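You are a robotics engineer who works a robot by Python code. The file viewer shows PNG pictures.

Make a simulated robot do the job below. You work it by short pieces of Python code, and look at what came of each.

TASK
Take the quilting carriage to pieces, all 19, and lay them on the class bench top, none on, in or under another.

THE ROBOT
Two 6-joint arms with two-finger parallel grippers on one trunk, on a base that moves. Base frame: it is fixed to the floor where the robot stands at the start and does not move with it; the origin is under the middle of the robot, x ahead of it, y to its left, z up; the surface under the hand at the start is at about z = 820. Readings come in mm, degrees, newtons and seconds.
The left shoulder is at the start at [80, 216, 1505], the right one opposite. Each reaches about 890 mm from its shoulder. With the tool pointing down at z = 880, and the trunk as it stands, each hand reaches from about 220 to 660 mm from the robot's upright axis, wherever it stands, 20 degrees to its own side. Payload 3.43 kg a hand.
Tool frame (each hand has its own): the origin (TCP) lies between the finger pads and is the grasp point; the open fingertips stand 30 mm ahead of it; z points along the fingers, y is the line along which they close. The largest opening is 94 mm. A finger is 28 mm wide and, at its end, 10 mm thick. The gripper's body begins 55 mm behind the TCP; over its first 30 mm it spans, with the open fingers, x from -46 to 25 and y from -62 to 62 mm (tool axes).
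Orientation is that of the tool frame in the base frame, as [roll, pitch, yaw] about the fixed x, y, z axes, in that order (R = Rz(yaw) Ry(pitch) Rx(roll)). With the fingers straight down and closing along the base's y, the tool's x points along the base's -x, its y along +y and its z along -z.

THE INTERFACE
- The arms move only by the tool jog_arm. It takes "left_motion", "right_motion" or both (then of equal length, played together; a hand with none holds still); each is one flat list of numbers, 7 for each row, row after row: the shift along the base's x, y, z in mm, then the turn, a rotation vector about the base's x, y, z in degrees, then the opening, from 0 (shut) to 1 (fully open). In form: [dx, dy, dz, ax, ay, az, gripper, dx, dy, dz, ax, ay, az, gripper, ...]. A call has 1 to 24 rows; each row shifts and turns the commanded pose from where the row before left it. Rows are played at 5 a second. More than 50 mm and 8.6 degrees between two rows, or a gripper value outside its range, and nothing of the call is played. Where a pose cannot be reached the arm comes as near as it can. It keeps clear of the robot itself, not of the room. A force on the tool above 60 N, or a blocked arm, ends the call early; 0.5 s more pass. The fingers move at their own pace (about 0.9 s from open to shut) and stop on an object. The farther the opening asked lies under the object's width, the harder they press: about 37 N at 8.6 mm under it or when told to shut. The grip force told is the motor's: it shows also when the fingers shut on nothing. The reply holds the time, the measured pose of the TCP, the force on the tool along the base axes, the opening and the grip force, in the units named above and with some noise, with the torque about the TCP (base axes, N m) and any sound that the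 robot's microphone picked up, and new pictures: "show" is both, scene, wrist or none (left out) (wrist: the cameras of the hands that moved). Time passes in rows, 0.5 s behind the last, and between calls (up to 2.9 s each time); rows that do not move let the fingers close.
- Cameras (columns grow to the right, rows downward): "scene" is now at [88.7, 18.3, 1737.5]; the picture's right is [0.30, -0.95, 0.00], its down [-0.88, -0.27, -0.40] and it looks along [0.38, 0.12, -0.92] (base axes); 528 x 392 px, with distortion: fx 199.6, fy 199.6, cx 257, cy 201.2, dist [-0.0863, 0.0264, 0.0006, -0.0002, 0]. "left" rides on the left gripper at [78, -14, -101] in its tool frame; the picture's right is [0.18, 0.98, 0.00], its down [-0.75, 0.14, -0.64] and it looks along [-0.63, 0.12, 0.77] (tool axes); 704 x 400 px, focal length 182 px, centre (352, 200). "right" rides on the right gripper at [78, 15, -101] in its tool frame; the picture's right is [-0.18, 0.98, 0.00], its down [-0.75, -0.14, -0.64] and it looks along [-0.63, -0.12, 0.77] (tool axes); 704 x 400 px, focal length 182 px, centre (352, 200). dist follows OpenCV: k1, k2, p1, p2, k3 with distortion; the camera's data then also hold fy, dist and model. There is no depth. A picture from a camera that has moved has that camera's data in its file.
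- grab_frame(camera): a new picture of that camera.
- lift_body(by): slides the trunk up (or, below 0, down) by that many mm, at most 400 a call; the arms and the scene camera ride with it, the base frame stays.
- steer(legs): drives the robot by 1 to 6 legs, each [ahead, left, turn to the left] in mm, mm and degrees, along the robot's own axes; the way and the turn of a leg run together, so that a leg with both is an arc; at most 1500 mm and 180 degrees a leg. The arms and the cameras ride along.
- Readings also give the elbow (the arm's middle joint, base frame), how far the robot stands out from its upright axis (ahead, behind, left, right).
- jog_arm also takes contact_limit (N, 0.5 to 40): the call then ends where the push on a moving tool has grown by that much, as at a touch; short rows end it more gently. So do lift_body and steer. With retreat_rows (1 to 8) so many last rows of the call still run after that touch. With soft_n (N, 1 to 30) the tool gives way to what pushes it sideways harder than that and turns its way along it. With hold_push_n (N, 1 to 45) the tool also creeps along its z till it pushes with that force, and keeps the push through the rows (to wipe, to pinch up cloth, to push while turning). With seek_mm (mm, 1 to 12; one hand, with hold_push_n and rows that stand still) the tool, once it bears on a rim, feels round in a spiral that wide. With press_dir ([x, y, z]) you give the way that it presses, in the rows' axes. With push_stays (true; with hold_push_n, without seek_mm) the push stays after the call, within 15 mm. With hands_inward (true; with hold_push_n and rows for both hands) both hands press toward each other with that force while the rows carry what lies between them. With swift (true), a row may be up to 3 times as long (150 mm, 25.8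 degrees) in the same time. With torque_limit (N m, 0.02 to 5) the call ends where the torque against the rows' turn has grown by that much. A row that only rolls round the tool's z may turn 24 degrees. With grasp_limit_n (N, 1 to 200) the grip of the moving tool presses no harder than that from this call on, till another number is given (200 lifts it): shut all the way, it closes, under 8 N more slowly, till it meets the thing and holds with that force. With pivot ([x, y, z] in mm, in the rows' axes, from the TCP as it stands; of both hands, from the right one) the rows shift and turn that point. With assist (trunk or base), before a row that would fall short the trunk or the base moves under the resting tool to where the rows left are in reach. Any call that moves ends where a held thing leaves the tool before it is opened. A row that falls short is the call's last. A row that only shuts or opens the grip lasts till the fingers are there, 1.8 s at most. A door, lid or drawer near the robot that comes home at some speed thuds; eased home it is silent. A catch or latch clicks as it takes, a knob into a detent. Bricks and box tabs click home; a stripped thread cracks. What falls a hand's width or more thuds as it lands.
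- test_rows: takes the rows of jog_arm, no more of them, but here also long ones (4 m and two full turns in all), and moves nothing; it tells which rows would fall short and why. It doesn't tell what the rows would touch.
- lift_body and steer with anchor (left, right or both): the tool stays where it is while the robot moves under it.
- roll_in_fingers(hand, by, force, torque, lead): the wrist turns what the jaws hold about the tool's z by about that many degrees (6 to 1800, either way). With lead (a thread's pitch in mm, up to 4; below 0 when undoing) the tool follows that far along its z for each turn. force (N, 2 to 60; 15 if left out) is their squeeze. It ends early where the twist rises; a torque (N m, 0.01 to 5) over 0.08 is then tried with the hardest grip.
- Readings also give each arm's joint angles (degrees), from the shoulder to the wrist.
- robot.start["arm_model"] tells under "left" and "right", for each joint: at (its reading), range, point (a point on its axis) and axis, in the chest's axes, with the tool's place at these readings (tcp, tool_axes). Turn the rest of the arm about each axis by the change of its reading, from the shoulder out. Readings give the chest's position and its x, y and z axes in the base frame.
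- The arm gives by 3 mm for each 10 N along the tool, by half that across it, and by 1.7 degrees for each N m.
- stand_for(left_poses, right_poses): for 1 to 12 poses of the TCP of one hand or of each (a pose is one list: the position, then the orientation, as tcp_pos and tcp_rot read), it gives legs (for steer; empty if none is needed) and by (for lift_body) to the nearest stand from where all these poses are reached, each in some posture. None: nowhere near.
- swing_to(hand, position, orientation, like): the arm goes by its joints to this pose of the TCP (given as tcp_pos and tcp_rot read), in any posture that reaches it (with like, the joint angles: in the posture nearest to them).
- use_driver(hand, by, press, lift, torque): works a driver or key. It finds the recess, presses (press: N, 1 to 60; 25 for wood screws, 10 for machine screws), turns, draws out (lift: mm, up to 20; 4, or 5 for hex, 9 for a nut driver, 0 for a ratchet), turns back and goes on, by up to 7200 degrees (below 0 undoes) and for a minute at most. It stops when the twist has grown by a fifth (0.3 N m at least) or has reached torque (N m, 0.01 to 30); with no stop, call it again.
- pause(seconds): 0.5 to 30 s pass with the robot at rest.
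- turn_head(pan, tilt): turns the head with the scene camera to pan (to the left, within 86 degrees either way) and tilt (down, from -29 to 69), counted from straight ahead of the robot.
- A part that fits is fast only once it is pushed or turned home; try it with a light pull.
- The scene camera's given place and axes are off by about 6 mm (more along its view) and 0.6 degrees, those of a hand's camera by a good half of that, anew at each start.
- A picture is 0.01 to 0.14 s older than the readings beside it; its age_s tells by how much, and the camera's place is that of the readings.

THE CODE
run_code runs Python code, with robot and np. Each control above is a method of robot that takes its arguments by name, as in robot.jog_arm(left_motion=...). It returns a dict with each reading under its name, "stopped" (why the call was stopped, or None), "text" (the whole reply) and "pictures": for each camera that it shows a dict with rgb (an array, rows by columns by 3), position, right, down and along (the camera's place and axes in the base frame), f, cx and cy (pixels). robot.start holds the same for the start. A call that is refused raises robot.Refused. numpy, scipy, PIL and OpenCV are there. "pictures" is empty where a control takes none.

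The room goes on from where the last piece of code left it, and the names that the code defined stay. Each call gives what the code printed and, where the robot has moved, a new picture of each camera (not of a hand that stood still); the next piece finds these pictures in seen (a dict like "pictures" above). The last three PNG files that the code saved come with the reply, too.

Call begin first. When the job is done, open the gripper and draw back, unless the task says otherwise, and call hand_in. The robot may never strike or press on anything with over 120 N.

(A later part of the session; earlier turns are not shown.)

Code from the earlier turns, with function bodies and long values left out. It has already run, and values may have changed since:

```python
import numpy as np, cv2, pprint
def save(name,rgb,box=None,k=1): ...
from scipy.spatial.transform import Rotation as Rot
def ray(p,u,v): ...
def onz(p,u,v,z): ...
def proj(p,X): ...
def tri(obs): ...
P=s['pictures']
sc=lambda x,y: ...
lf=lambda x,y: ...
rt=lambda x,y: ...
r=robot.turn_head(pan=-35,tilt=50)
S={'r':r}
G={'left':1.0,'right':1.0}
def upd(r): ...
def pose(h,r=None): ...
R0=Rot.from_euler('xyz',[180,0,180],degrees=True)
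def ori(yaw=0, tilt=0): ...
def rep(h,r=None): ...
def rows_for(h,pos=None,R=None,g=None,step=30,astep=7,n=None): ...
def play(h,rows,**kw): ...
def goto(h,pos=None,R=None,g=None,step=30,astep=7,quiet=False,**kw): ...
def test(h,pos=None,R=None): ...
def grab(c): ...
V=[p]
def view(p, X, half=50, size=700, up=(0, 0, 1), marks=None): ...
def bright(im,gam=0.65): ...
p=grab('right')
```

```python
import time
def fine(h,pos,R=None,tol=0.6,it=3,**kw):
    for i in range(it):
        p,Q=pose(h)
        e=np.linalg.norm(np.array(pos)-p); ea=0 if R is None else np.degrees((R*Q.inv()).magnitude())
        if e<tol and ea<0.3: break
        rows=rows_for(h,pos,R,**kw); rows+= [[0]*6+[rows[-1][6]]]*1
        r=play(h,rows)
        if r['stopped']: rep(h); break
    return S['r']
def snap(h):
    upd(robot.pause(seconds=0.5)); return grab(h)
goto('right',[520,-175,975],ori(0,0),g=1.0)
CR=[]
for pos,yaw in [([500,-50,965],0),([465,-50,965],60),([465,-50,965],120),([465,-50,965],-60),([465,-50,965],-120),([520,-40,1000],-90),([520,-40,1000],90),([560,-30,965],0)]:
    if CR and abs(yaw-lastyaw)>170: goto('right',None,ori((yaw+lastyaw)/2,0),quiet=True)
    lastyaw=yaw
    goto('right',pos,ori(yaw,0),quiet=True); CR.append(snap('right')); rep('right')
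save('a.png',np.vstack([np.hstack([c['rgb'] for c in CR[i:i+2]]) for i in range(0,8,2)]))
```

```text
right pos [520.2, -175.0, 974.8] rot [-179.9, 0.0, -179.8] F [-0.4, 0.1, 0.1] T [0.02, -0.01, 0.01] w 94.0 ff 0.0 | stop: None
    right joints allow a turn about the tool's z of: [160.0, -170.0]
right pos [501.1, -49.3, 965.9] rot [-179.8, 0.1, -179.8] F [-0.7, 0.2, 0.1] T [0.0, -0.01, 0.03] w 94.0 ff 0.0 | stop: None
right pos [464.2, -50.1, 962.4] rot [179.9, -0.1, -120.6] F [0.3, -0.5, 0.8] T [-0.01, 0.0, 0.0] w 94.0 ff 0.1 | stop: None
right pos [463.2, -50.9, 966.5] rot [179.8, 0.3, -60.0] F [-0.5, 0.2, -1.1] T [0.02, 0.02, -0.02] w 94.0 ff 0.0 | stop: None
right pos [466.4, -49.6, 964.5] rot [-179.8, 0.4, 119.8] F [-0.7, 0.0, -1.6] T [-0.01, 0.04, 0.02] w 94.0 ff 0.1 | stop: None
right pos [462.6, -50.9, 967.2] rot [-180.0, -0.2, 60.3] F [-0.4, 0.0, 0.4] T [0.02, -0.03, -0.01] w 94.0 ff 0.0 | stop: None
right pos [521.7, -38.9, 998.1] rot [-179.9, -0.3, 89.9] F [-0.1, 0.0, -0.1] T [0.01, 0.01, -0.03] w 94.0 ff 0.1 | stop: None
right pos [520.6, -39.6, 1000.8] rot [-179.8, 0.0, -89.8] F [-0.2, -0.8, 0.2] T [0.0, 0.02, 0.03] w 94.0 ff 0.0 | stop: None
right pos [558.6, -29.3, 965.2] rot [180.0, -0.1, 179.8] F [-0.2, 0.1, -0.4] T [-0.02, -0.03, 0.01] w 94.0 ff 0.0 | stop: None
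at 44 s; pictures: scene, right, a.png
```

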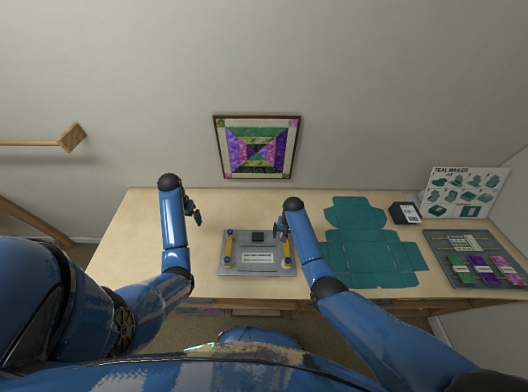

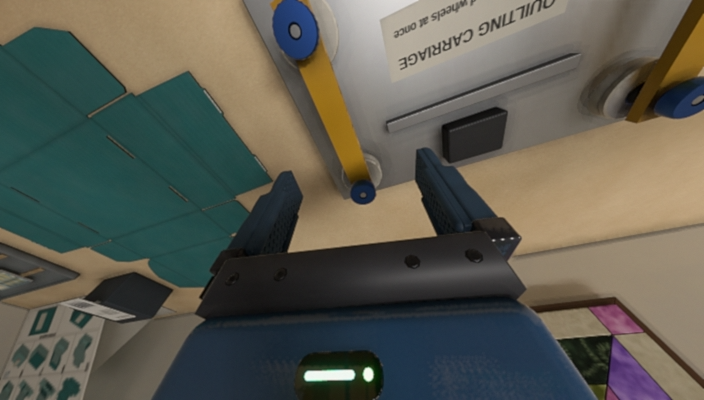

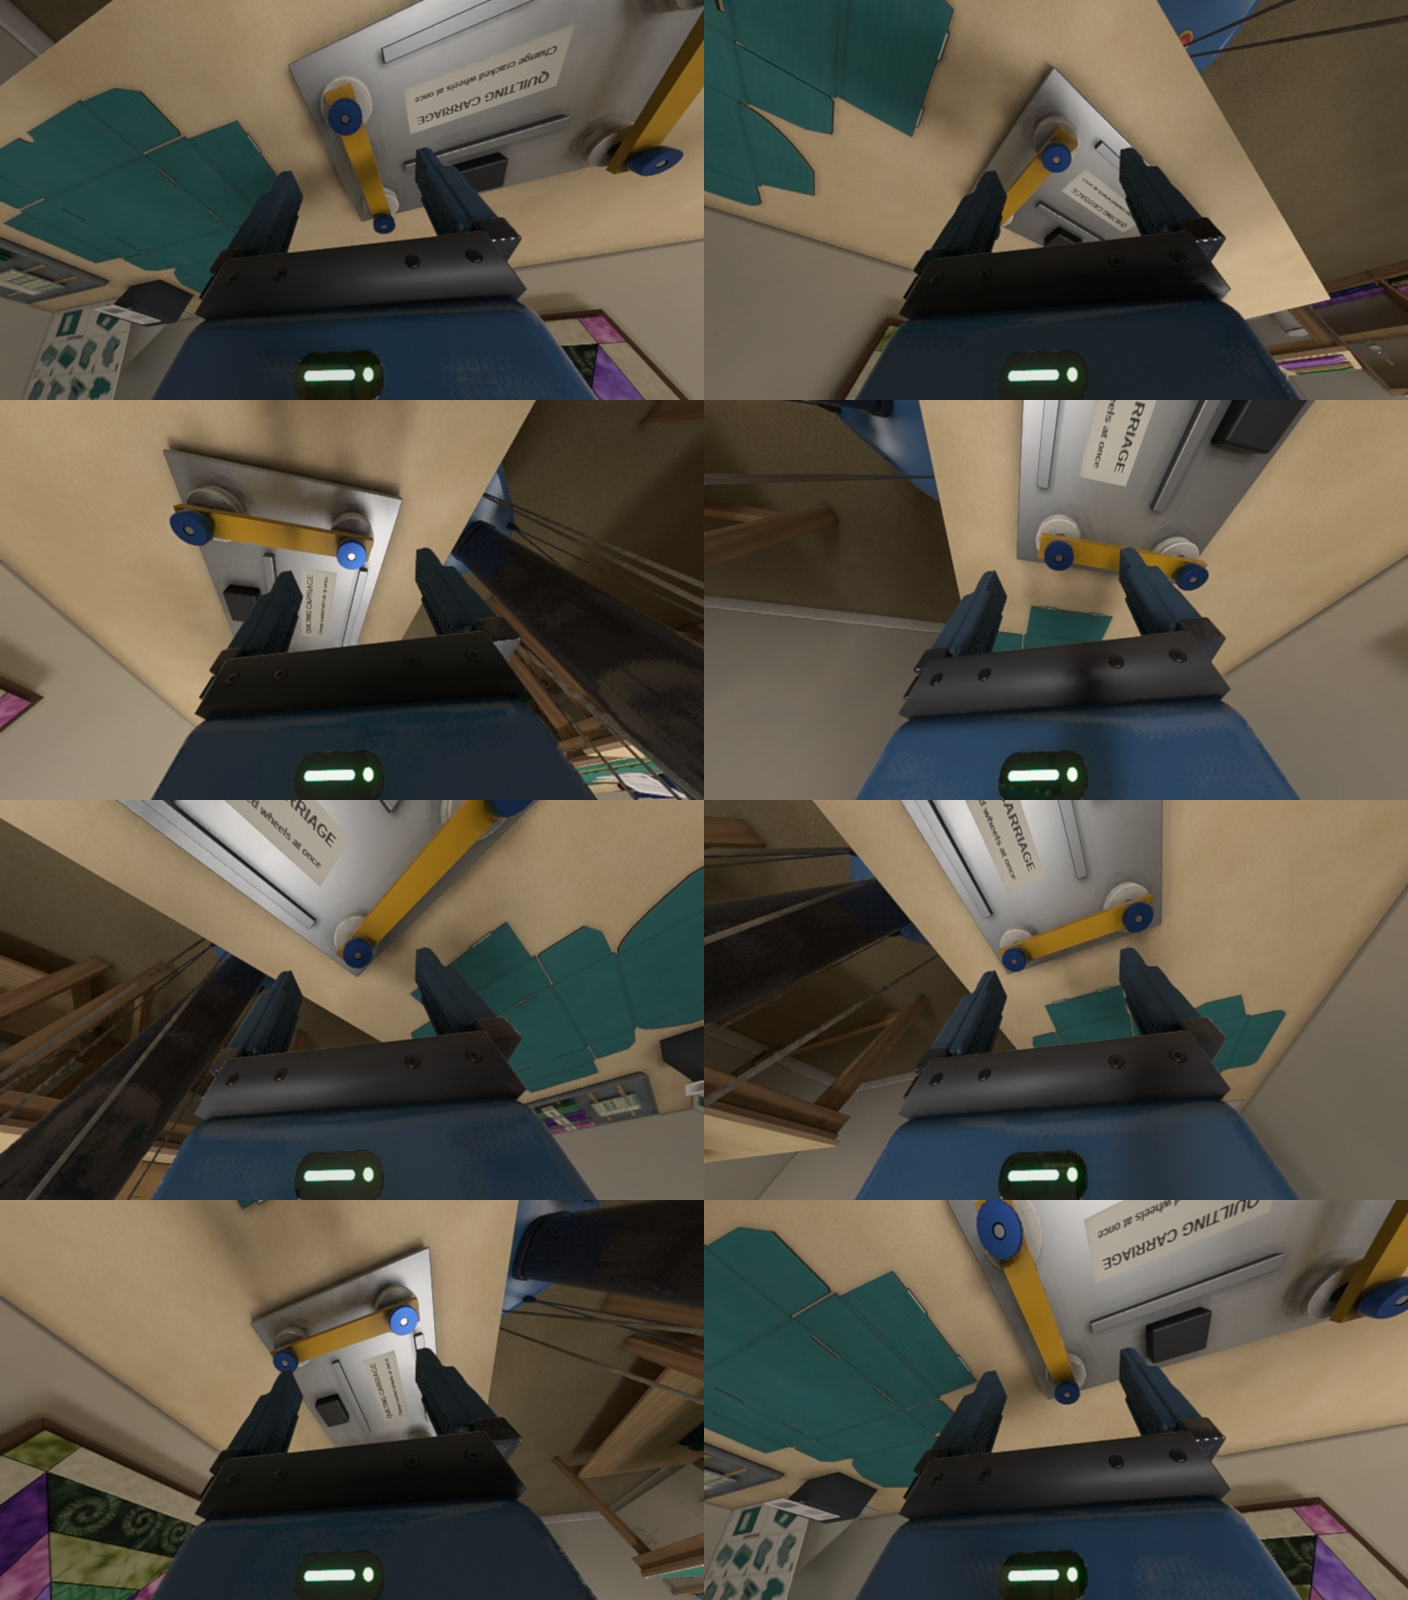

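```python
from scipy.optimize import least_squares
from scipy import ndimage as ndi
def top(p,X,half=30,k=8):
    # orthographic resample on the plane z=X[2]; up=+x, left=+y
    n=int(2*half*k); t=(np.arange(n)-n/2+.5)/k
    U,W=np.meshgrid(t,t)
    Q=np.stack([X[0]-W,X[1]-U,np.full_like(U,X[2])],-1)
    uv=proj(p,Q.reshape(-1,3)).reshape(n,n,2).astype(np.float32)
    front=((Q-p['position'])@p['along'])>1
    uv[~front]=-10
    return cv2.remap(np.asarray(p['rgb']).astype(np.uint8),uv[...,0],uv[...,1],cv2.INTER_CUBIC),Q
def stud(p,X):
    im,Q=top(p,X,25,6); f=im.astype(float)
    bl=(f[...,2]-f[...,0])/(f.sum(-1)+20)
    m=bl>0.15
    lab,n=ndi.label(m)
    if n==0: return None
    big=lab==(1+np.argmax(ndi.sum(m,lab,range(1,n+1))))
    hole=ndi.binary_fill_holes(big)&~big
    lab,n=ndi.label(hole)
    if n==0: return None
    a=ndi.sum(hole,lab,range(1,n+1)); hole=lab==1+np.argmax(a)
    if not 25<a.max()/36<130: return None
    c=Q[hole].mean(0)
    return proj(p,c),2*np.sqrt(a.max()/36/np.pi)
POST={'NR':np.array([463,-52,910.]),'FR':np.array([605,-25,910.]),'FL':np.array([560,228,910.]),'NL':np.array([418,203,910.])}
def corr(p,x):
    q=dict(p); B=np.stack([p['right'],p['down'],p['along']],1)
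    q['position']=p['position']+B@x[:3]
    B2=B@Rot.from_rotvec(x[3:6],degrees=True).as_matrix()
    q['right'],q['down'],q['along']=B2.T
    if len(x)>6: q['f']=p['f']*(1+x[6]/100)
    return q
def calib(views):
    obs=[]
    for i,p in enumerate(views):
        for k,X in POST.items():
            uv=proj(p,X)
            if (X-p['position'])@p['along']<20 or not(8<uv[0]<696 and 8<uv[1]<392): continue
            d=stud(p,X)
            if d is not None: obs.append((i,k,d[0],d[1]))
    keys=sorted(set(o[1] for o in obs))
    def res(x):
        r=[proj(corr(views[i],x[:6]),x[6+3*keys.index(k):9+3*keys.index(k)])-uv for i,k,uv,_ in obs]
        return np.concatenate(r+[x[:3]/4*0.4,x[3:6]/0.4*0.4,(x[6:]-x0[6:])*0.01])
    x0=np.concatenate([np.zeros(6)]+[POST[k] for k in keys])
    o=least_squares(res,x0,loss='soft_l1',f_scale=0.7)
    with np.printoptions(precision=2):
        print('cam',o.x[:6])
        for j,k in enumerate(keys): print(k,o.x[6+3*j:9+3*j])
        for j,ob in enumerate(obs): print(ob[0],ob[1],round(ob[3],1),o.fun[2*j:2*j+2])
    return o.x[:6],{k:o.x[6+3*j:9+3*j] for j,k in enumerate(keys)}
CAL={}
CAL['right'],PR=calib(CR+V[:2])
```

```text
cam [-1.02  0.84  1.46  0.33 -0.13 -0.1 ]
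FL [557.01 231.24 913.06]
FR [604.56 -27.38 908.46]
NR [466.75 -49.94 907.9 ]
0 NR 7.1 [ 0.4  -0.13]
0 FR 9.2 [0.42 0.06]
0 FL 8.9 [-0.  0.]
1 NR 7.7 [-0.03 -0.72]
2 NR 7.8 [-0.34  0.04]
2 FR 7.7 [-0.04  0.34]
3 NR 7.7 [0.14 0.02]
3 FR 8.2 [0.09 0.57]
4 NR 7.5 [-0.05  0.29]
5 NR 7.5 [ 0.94 -0.28]
5 FR 8.0 [ 0.6 -0.1]
6 NR 7.8 [-0.41  0.47]
6 FR 8.4 [1.08 0.33]
7 NR 7.0 [-0.67 -1.59]
7 FR 8.4 [-0.33 -0.06]
8 NR 7.3 [0.11 0.74]
8 FR 8.8 [-0.28 -0.33]
9 FR 8.1 [-0.72 -0.17]
at 44 s; pictures: none, as the robot has not moved
```

```python
POST['NR']=PR['NR'];POST['FR']=PR['FR']
u=(PR['FR']-PR['NR']);u[2]=0;u/=np.linalg.norm(u);w=np.array([-u[1],u[0],0]);YAW=np.degrees(np.arctan2(u[1],u[0]));print(YAW)
POST['FL']=POST['FR']+260*w;POST['NL']=POST['NR']+260*w;print(POST)
goto('right',[520,-220,1000],ori(0,0))
CL=[];lastyaw=0
for pos,yaw in [([470,215,990],0),([430,210,965],0),([430,210,965],60),([430,210,965],120),([430,210,965],-60),([430,210,965],-120),([490,220,1000],-90),([490,220,1000],90),([520,200,965],0),([560,230,965],60)]:
    if abs(yaw-lastyaw)>170: goto('left',None,ori((yaw+lastyaw)/2,0),quiet=True)
    lastyaw=yaw
    goto('left',pos,ori(yaw,0),quiet=True); CL.append(snap('left')); rep('left')
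save('a.png',np.vstack([np.hstack([c['rgb'] for c in CL[i:i+2]]) for i in range(0,10,2)]))
CAL['left'],PL=calib(CL)
```

```text
9.294140191129951
{'NR': array([466.8, -49.9, 907.9]), 'FR': array([604.6, -27.4, 908.5]), 'FL': array([562.6, 229.2, 908.5]), 'NL': array([424.8, 206.6, 907.9])}
right pos [518.3, -222.4, 998.1] rot [179.7, -0.2, 179.9] F [-0.3, -0.3, 0.0] T [0.0, -0.02, -0.01] w 94.0 ff 0.1 | stop: None
    right joints allow a turn about the tool's z of: [170.0, -170.0]
left pos [470.9, 217.3, 989.9] rot [179.9, 0.0, 180.0] F [-0.3, 0.6, -0.5] T [0.01, 0.02, -0.01] w 93.8 ff 0.1 | stop: None
left pos [428.6, 210.0, 964.3] rot [179.9, 0.0, 180.0] F [0.3, -0.4, 0.0] T [-0.02, 0.03, 0.01] w 93.8 ff 0.0 | stop: None
left pos [429.7, 208.4, 964.8] rot [-179.7, 0.0, -119.8] F [0.7, 0.3, -0.2] T [0.0, -0.01, 0.04] w 93.8 ff 0.0 | stop: None
left pos [430.2, 210.1, 964.8] rot [-179.7, 0.1, -60.3] F [0.7, 0.6, 0.0] T [0.01, -0.03, 0.0] w 93.8 ff 0.0 | stop: None
left pos [429.8, 209.0, 965.7] rot [-180.0, -0.1, 120.0] F [-0.9, 0.6, 0.3] T [0.01, 0.0, -0.02] w 93.8 ff 0.0 | stop: None
left pos [428.2, 209.8, 964.2] rot [-179.9, 0.0, 59.5] F [-0.6, 0.6, 0.4] T [-0.01, 0.01, -0.02] w 93.8 ff 0.0 | stop: None
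left pos [489.8, 220.7, 999.8] rot [-179.9, 0.2, 90.2] F [-0.8, -1.2, 0.4] T [0.01, -0.01, -0.02] w 93.8 ff 0.1 | stop: None
left pos [489.8, 218.8, 999.5] rot [179.7, -0.2, -90.1] F [1.1, 0.6, 0.2] T [0.01, 0.04, 0.02] w 93.8 ff 0.1 | stop: None
left pos [519.7, 200.3, 964.9] rot [-179.7, -0.1, 180.0] F [-0.5, 0.9, 0.5] T [0.02, -0.01, 0.03] w 93.8 ff 0.1 | stop: None
left pos [560.5, 231.5, 964.3] rot [179.9, 0.0, -119.8] F [0.1, -0.1, 0.7] T [0.02, 0.01, 0.06] w 93.8 ff 0.1 | stop: None
cam [-0.57  2.84  2.37 -0.43  0.32 -0.05]
FL [562.57 238.47 902.72]
FR [618.43 -42.78 891.18]
NL [423.49 215.06 903.17]
NR [467.63 -50.44 902.58]
0 NR 7.0 [ 1.14 -0.14]
0 FR 8.7 [ 0.24 -0.3 ]
0 FL 8.4 [0.75 0.33]
0 NL 7.0 [1.2  0.73]
1 NR 7.2 [-1.38  0.14]
1 NL 7.4 [-0.21  0.38]
2 NL 7.4 [-0.17 -0.45]
3 FL 7.3 [-0.67  0.22]
3 NL 7.9 [-0.1   0.43]
4 NL 7.4 [-0.12 -0.51]
5 FL 7.3 [-1.34  0.8 ]
5 NL 7.1 [-0.1   0.25]
6 FL 7.8 [ 1.2  -0.64]
6 NL 7.2 [ 0.91 -0.75]
7 NL 8.1 [ 0.03 -0.9 ]
8 FR 8.4 [-0.19  0.24]
8 FL 8.4 [-0.17  0.12]
9 FL 7.7 [-0.25 -0.2 ]
9 NL 7.2 [ 0.42 -0.37]
at 79 s; pictures: scene, right, left, a.png
```

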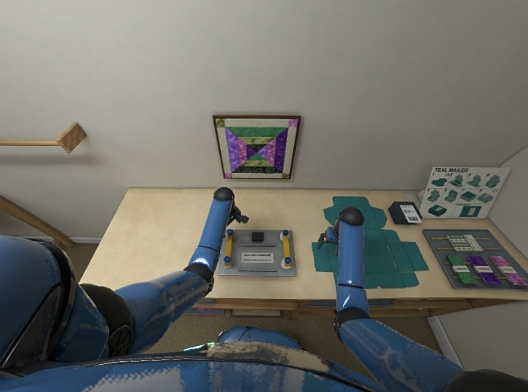

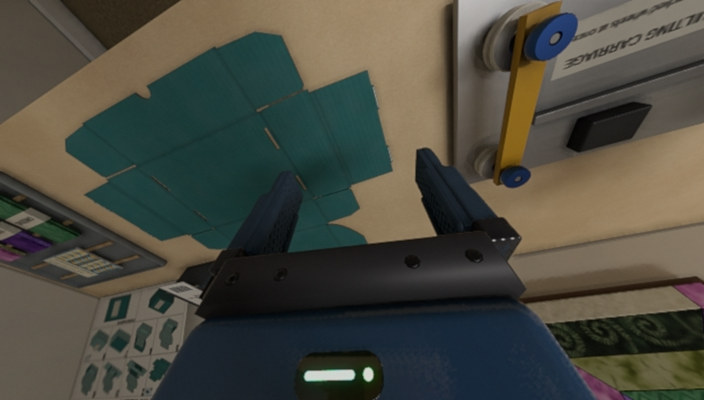

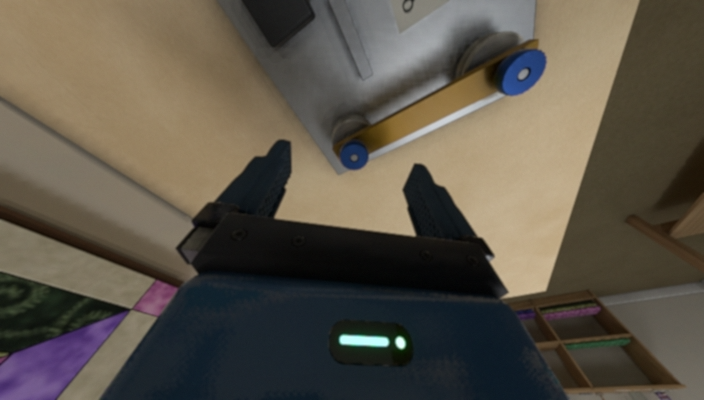

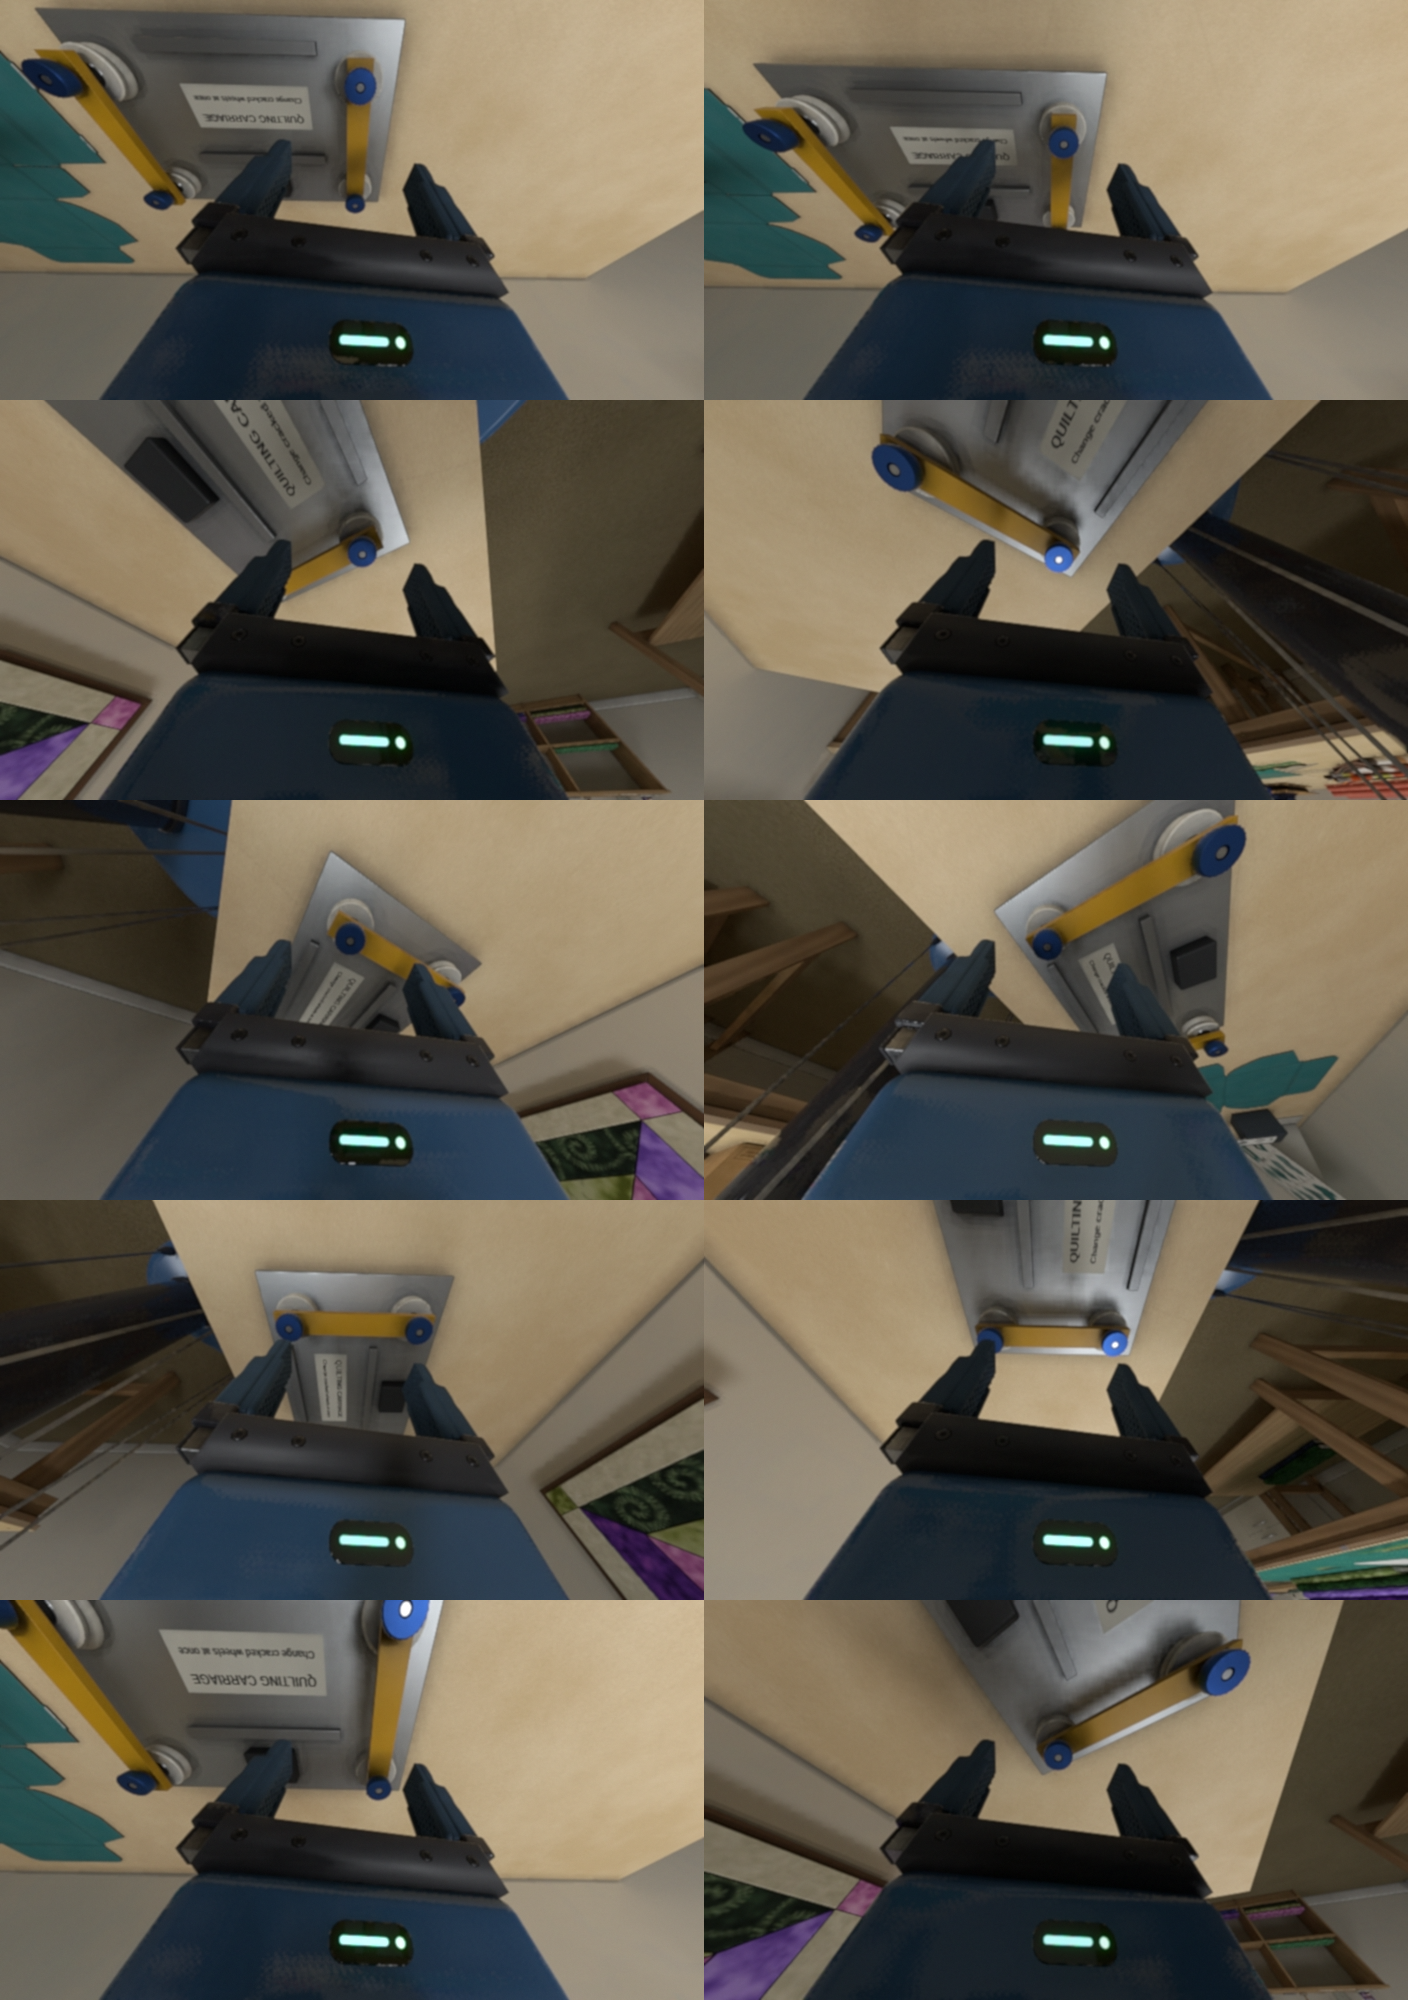

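```python
POST['FL']=PL['FL'];POST['NL']=PL['NL']
def touch(h,dz,lim=3,step=2.5,g=None):
    n=int(np.ceil(abs(dz)/step)); g=G[h] if g is None else g
    r=play(h,[[0,0,dz/n,0,0,0,g]]*n,contact_limit=lim)
    rep(h); return r
goto('left',[562.6,238.5,955],ori(YAW,0),g=0.0)
fine('left',[562.6,238.5,948],ori(YAW,0)); rep('left')
touch('left',-22,3,1.0)
upd(robot.pause(seconds=0.5));rep('left')
p=grab('left'); save('a.png',p['rgb'],(200,60,500,260),4)
goto('left',[562.6,238.5,965],ori(YAW,0))
```

```text
left pos [563.0, 236.2, 953.9] rot [179.8, -0.1, -170.8] F [0.0, 0.2, 1.0] T [-0.01, -0.03, 0.01] w 0.1 ff 28.8 | stop: None
    left joints allow a turn about the tool's z of: [170.0, -160.0]
left pos [562.6, 238.4, 948.5] rot [-179.9, 0.2, -170.8] F [0.7, -0.3, 0.3] T [0.01, 0.0, -0.01] w 0.1 ff 28.6 | stop: None
    left joints allow a turn about the tool's z of: [170.0, -160.0]
left pos [561.8, 238.0, 934.1] rot [-179.9, 0.0, -170.8] F [0.2, 0.5, 0.8] T [-0.03, 0.01, 0.02] w 0.1 ff 29.3 | stop: stopped in row 18 (left hand): the force on the tool changed by as much as was asked; the commanded pose now lies on the row's line, as far along as the tool got
    left joints allow a turn about the tool's z of: [170.0, -160.0] / stopped in row 18 (left hand): the force on the tool changed by as much as was asked; the commanded pose now lies on the row's line, as far along as the tool got
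left pos [561.9, 239.0, 934.8] rot [-179.9, 0.1, -170.8] F [0.8, -0.4, 1.3] T [0.0, -0.01, -0.02] w 0.1 ff 28.8 | stop: None
left pos [563.2, 237.6, 964.1] rot [-179.8, -0.5, -170.3] F [0.3, 0.3, 0.3] T [0.02, -0.02, 0.02] w 0.1 ff 29.1 | stop: None
    left joints allow a turn about the tool's z of: [180.0, -160.0]
at 88 s; pictures: scene, left, a.png
```

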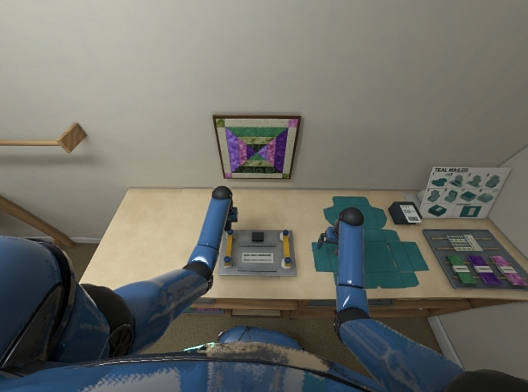

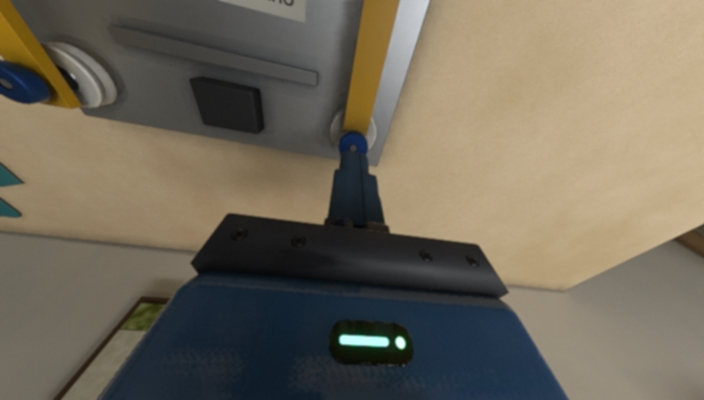

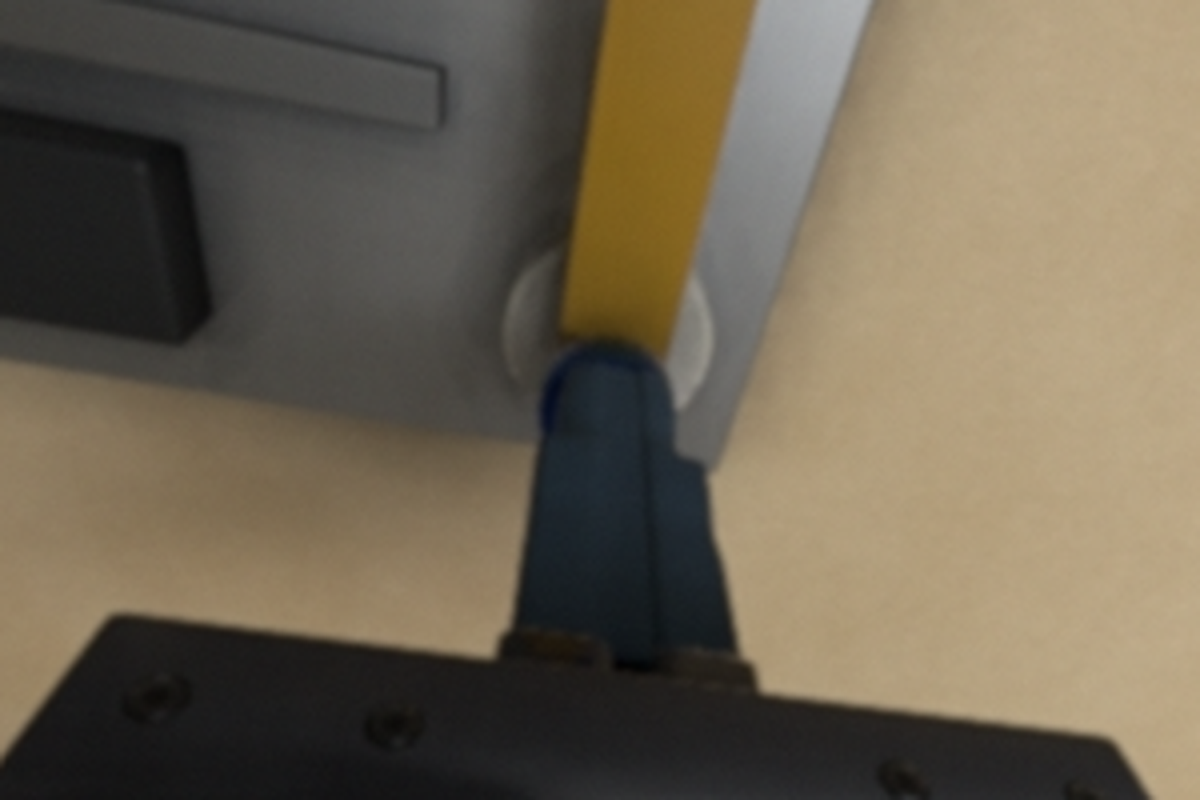

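```python
goto('left',[450,400,965],ori(YAW,0))
test('left',[450,400,845],ori(YAW,0))
goto('left',[450,400,868],ori(YAW,0))
touch('left',-28,3,1.25)
upd(robot.pause(seconds=0.5));rep('left')
goto('left',[450,400,965],ori(YAW,0))
def calib2(views,z=904.7):
    obs=[]
    for i,p in enumerate(views):
        for k,X in POST.items():
            uv=proj(p,X)
            if (X-p['position'])@p['along']<20 or not(8<uv[0]<696 and 8<uv[1]<392): continue
            d=stud(p,X)
            if d is not None and np.linalg.norm((X-p['position'])[:2])<200: obs.append((i,k,d[0],d[1]))
    keys=sorted(set(o[1] for o in obs))
    def res(x):
        r=[proj(corr(views[i],x[:6]),list(x[6+2*keys.index(k):8+2*keys.index(k)])+[z])-uv for i,k,uv,_ in obs]
        return np.concatenate(r+[x[:3]/4*0.4,x[3:6]/0.4*0.4])
    x0=np.concatenate([np.zeros(6)]+[POST[k][:2] for k in keys])
    o=least_squares(res,x0,loss='soft_l1',f_scale=0.7)
    with np.printoptions(precision=2):
        print('cam',o.x[:6],'rms',np.sqrt(np.mean(o.fun[:-6]**2)))
        for j,k in enumerate(keys): print(k,o.x[6+2*j:8+2*j])
    return o.x[:6],{k:np.r_[o.x[6+2*j:8+2*j],z] for j,k in enumerate(keys)}
CAL['right'],PR=calib2(CR+V[:2]);CAL['left'],PL=calib2(CL)
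POST.update(NR=PR['NR'],FR=PR['FR'],NL=PL['NL'],FL=PL['FL'])
def cam(h,p): return corr(p,CAL[h])
im=bright(view(cam('right',V[3]),list(POST['NR'][:2])+[870],50,1000))
for z in range(820,921,10):
    y=int(500-(z-870)*10*np.cos(np.radians(11)));cv2.line(im,(480,y),(520,y),(255,0,0),1);cv2.putText(im,str(z),(525,y+4),0,0.5,(255,0,0),1)
save('a.png',im)
```

```text
left pos [449.9, 398.9, 964.3] rot [179.7, 0.4, -170.8] F [0.6, -0.1, -0.1] T [-0.03, 0.02, 0.0] w 0.1 ff 28.9 | stop: None
    left joints allow a turn about the tool's z of: [150.0, -190.0]
every row is in reach
left pos [449.6, 402.4, 868.0] rot [-180.0, -0.2, -170.8] F [0.1, -0.5, 0.4] T [0.0, 0.01, 0.03] w 0.1 ff 28.9 | stop: None
    left joints allow a turn about the tool's z of: [150.0, -190.0]
left pos [448.9, 402.0, 848.9] rot [-180.0, -0.2, -170.8] F [0.5, -0.1, 0.7] T [-0.04, 0.01, 0.02] w 0.1 ff 29.1 | stop: stopped in row 18 (left hand): the force on the tool changed by as much as was asked; the commanded pose now lies on the row's line, as far along as the tool got
    left joints allow a turn about the tool's z of: [150.0, -190.0] / stopped in row 18 (left hand): the force on the tool changed by as much as was asked; the commanded pose now lies on the row's line, as far along as the tool got
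left pos [448.9, 402.0, 848.9] rot [-180.0, -0.2, -170.8] F [-0.6, 0.1, 1.0] T [0.02, -0.01, -0.03] w 0.1 ff 28.7 | stop: None
left pos [449.5, 399.2, 965.5] rot [-180.0, -0.1, -170.8] F [0.5, -0.3, 0.0] T [0.01, 0.0, 0.03] w 0.1 ff 28.6 | stop: None
    left joints allow a turn about the tool's z of: [150.0, -190.0]
cam [-1.   -2.72  4.1  -0.05 -0.1  -0.25] rms 0.5633565015068503
FR [604.56 -27.23]
NR [466.77 -49.86]
cam [-0.24  4.69  1.55 -0.16  0.27 -0.16] rms 0.6005313945958543
FL [562.31 238.5 ]
NL [423.51 215.04]
at 97 s; pictures: scene, left, a.png
```

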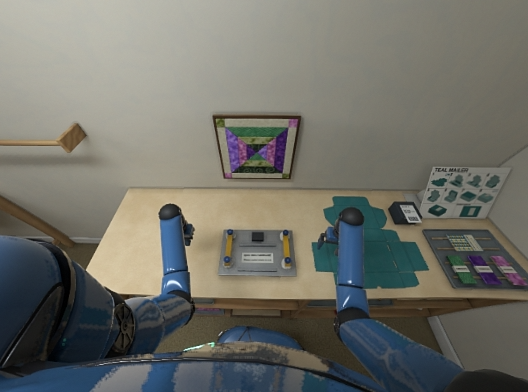

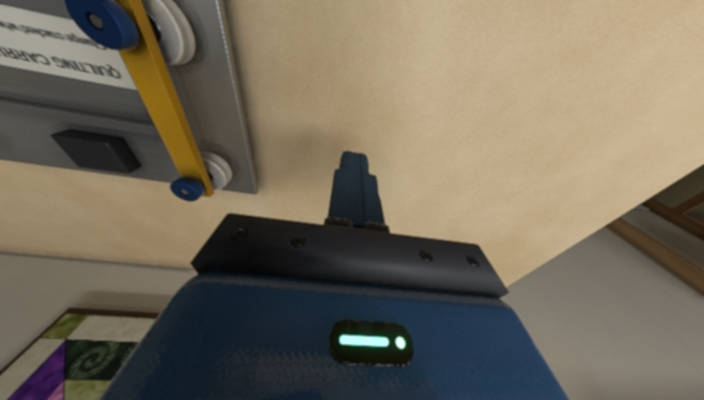

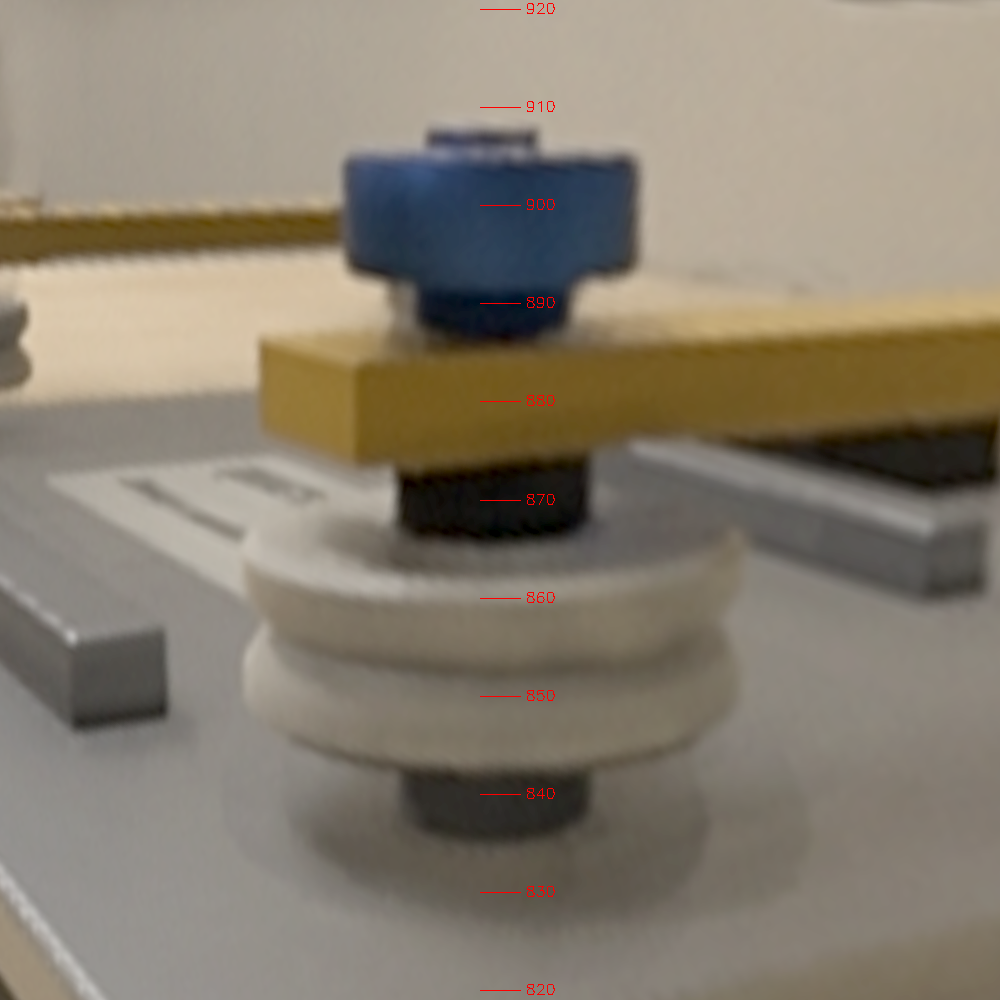

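```python
ZT=29.0
def at(k,z): return np.r_[POST[k][:2],z]
goto('left',at('FL',965),ori(YAW,0),g=0.55)
fine('left',at('FL',945),ori(YAW,0))
goto('left',at('FL',920),ori(YAW,0),step=5,contact_limit=6)
fine('left',at('FL',920),ori(YAW,0)); rep('left')
p=grab('left'); save('a.png',p['rgb'],(200,60,500,260),3)
r=upd(robot.roll_in_fingers(hand='left',by=-180,lead=-1.25,force=25,torque=1.0)); rep('left')
p=grab('left'); save('b.png',p['rgb'],(200,60,500,260),3)
```

```text
left pos [559.8, 237.1, 966.7] rot [-180.0, -0.1, -170.8] F [0.0, -1.3, 0.1] T [0.0, -0.01, 0.02] w 51.9 ff 0.0 | stop: None
    left joints allow a turn about the tool's z of: [170.0, -160.0]
left pos [562.7, 237.8, 920.9] rot [-179.9, 0.0, -170.9] F [-1.0, 0.0, -0.3] T [0.02, 0.0, 0.0] w 51.9 ff 0.0 | stop: None
    left joints allow a turn about the tool's z of: [170.0, -160.0]
left pos [562.0, 239.1, 920.0] rot [-180.0, 0.0, -170.9] F [-0.6, -0.5, 0.1] T [0.02, -0.02, -0.03] w 51.9 ff 0.0 | stop: None
    left joints allow a turn about the tool's z of: [170.0, -160.0]
left pos [560.0, 238.4, 920.7] rot [-180.0, 0.1, -170.8] F [0.0, -0.2, 0.1] T [0.02, 0.01, 0.0] w 43.0 ff 0.1 | stop: None
    fingers rolled: -180.0 / strokes: 3
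at 126 s; pictures: scene, left, a.png, b.png
```

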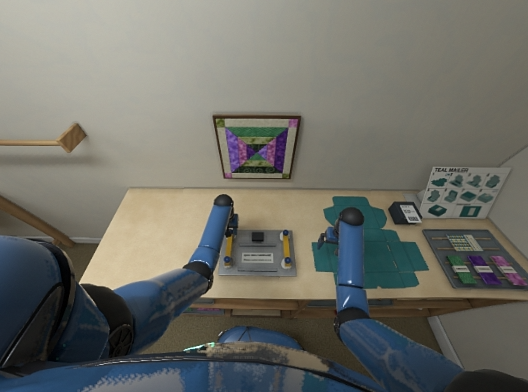

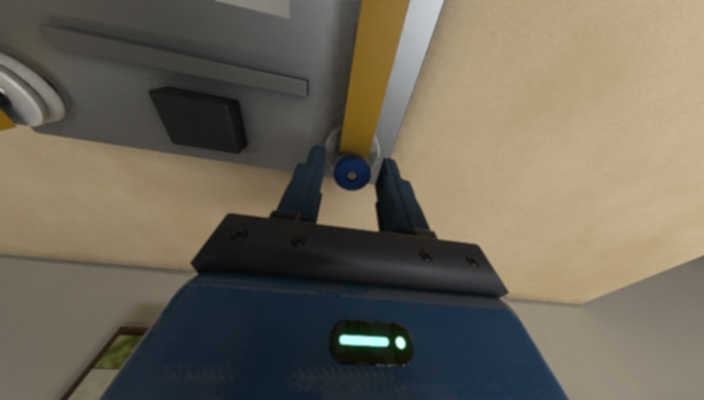

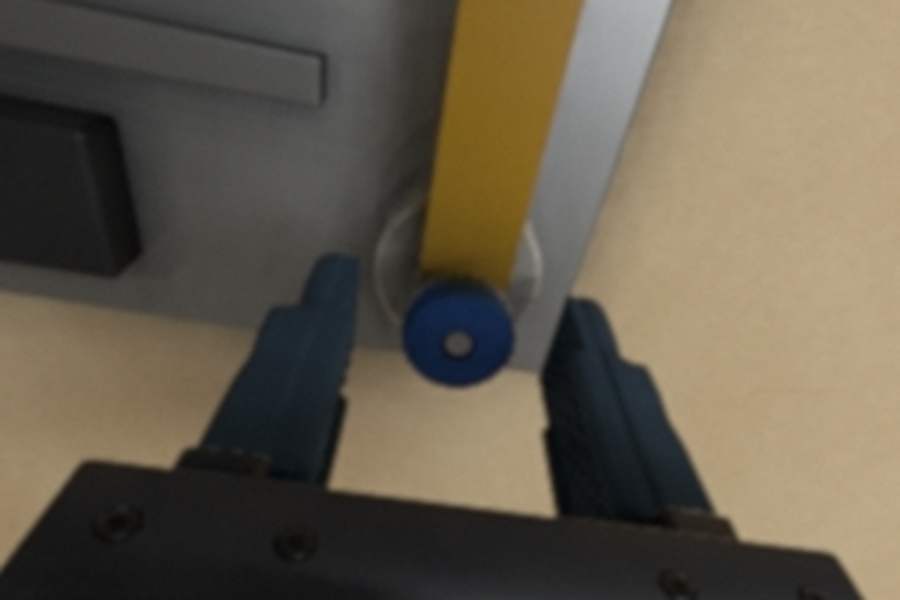

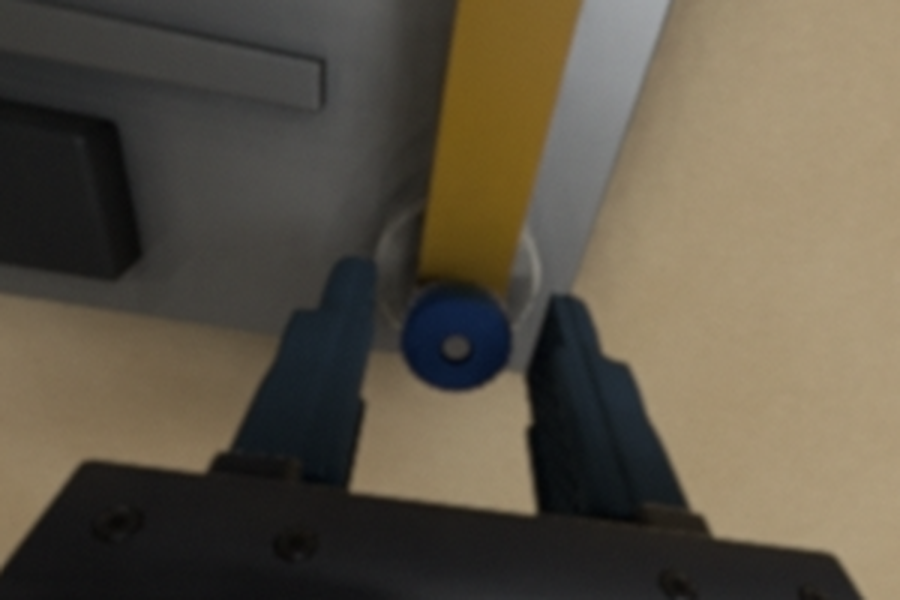

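```python
G['left']=43/94
fine('left',at('FL',920.7),ori(YAW,0)); rep('left')
t=time.time()
r=upd(robot.roll_in_fingers(hand='left',by=-1440,lead=-1.25,force=20,torque=1.0)); rep('left')
print(time.time()-t)
p=grab('left'); save('b.png',p['rgb'],(280,120,420,220),6)
```

```text
left pos [561.9, 237.8, 920.9] rot [180.0, 0.0, -170.3] F [0.3, 0.4, 0.0] T [-0.01, 0.02, -0.01] w 43.0 ff 0.1 | stop: None
    left joints allow a turn about the tool's z of: [170.0, -160.0]
left pos [559.5, 237.8, 924.2] rot [-179.8, -0.9, -30.7] F [-0.8, 0.2, 0.3] T [-0.01, 0.03, -0.01] w 42.5 ff 0.1 | stop: None
    fingers rolled: -1040.0 / strokes: 7
185.37471723556519
at 201 s; pictures: scene, left, b.png
```

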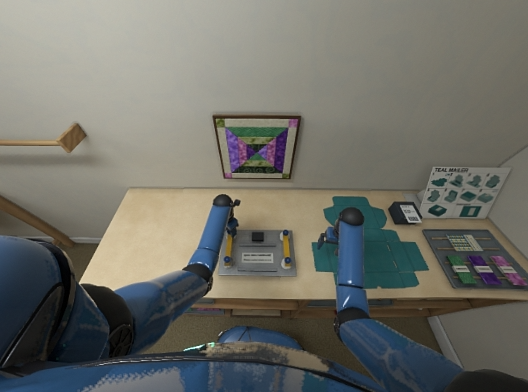

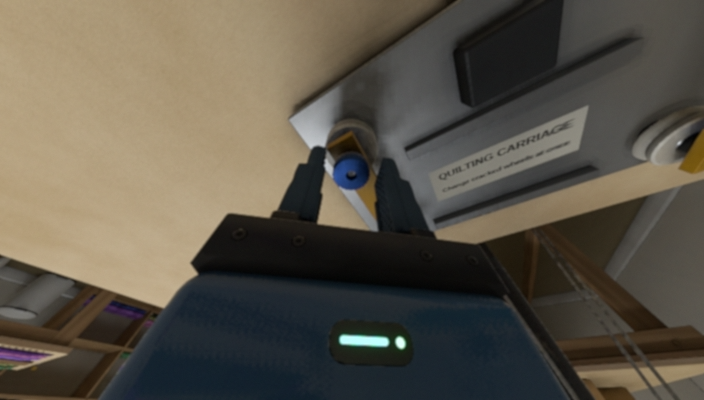

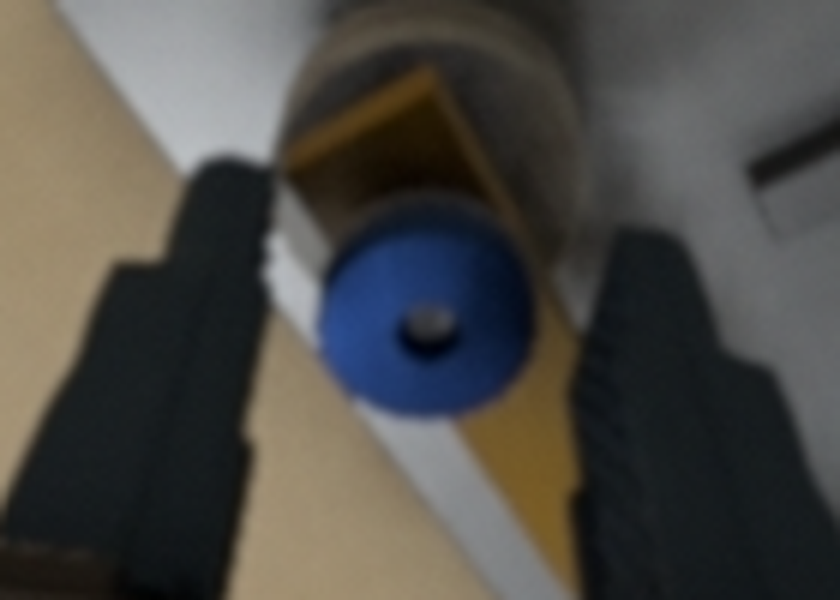

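```python
print(r['text'])
def nutc(h,p,X):
    q=cam(h,p); im,Q=top(q,X,25,8); f=im.astype(float)
    bl=(f[...,2]-f[...,0])/(f.sum(-1)+20)
    m=(bl>0.13)&(f[...,2]>1.35*f[...,1]); lab,n=ndi.label(m); big=ndi.binary_fill_holes(lab==(1+np.argmax(ndi.sum(m,lab,range(1,n+1)))))
    return Q[big].mean(0),2*np.sqrt(big.sum()/64/np.pi),im
c,d,im=nutc('left',p,at('FL',907)); print(c,d)
cv2.circle(im,(200,200),120,(255,0,0),1);cv2.circle(im,(200,200),32,(255,0,0),1)
save('a.png',im,None,1.5)
```

```text
time: 200.6
left_tcp_pos: [559.5, 237.8, 924.2]
left_tcp_rot: [-179.8, -0.9, -30.7]
left_ft_force: [-0.8, 0.2, 0.3]
left_mean force: [0.34, -0.06, 0.46]
left_wrist_torque: [-0.01, 0.03, -0.01]
left_grip_width: 42.5
left_finger_force: 0.1
left_joint angles: [2.9, 20.4, 0.0, 67.7, 0.4, -87.3, 146.4]
left_elbow: [240.4, 223.2, 1178.3]
right_tcp_pos: [520.4, -222.1, 999.6]
right_tcp_rot: [179.7, 0.3, 179.8]
right_ft_force: [-0.4, 0.3, 0.1]
right_mean force: [-0.13, 0.16, -0.04]
right_wrist_torque: [0.03, -0.01, -0.01]
right_grip_width: 94.0
right_finger_force: 0.1
right_joint angles: [0.8, 13.7, 0.0, 90.6, 0.2, -104.0, -0.6]
right_elbow: [203.8, -215.0, 1161.9]
trunk travel left (down, up): [-836.0, 4.0]
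robot x, y, heading: [1.2, -1.9, 0.1]
stands out: [657.0, 332.0, 305.0, 304.0]
chest position: [2.1, 1.0, 1504.3]
chest axes: [[1.0, 0.0, -0.0002], [0.0, 1.0, 0.0], [0.0002, 0.0, 1.0]]
head pan, tilt: [9.9, 52.1]
fingers rolled: -1040.0
strokes: 7
[561.4 239.2 907. ] 28.551212306114103
at 201 s; pictures: a.png
```

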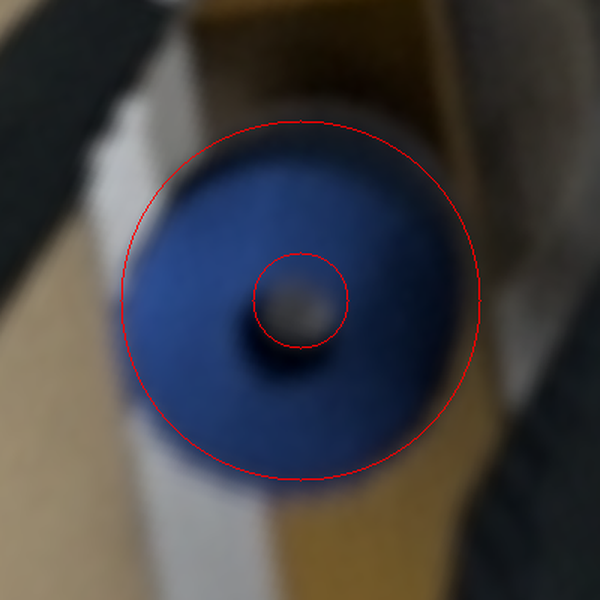

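```python
pA=p
goto('left',at('FL',925),ori(60,0),g=0.55,quiet=True)
goto('left',at('FL',925),ori(-31,0),quiet=True)
fine('left',at('FL',925),ori(-31,0)); pB=snap('left'); rep('left')
def panel(h,ps,k,zs,rads=(15,4),half=22):
    rows=[]
    for p in ps:
        row=[]
        for z in zs:
            im,Q=top(cam(h,p),at(k,z),half,8); im=bright(im); c=int(half*8)
            for rr in rads: cv2.circle(im,(c,c),int(rr*8),(255,0,0),1)
            cv2.putText(im,str(z),(5,20),0,0.6,(255,0,0),2); row.append(im)
        rows.append(np.hstack(row))
    return np.vstack(rows)
save('a.png',panel('left',[pA,pB],'FL',[906,908,910,912]))
```

```text
left pos [562.7, 238.3, 923.2] rot [179.8, 0.1, 148.5] F [0.5, -1.1, 1.1] T [0.01, -0.01, -0.01] w 51.4 ff 0.1 | stop: None
at 209 s; pictures: scene, left, a.png
```

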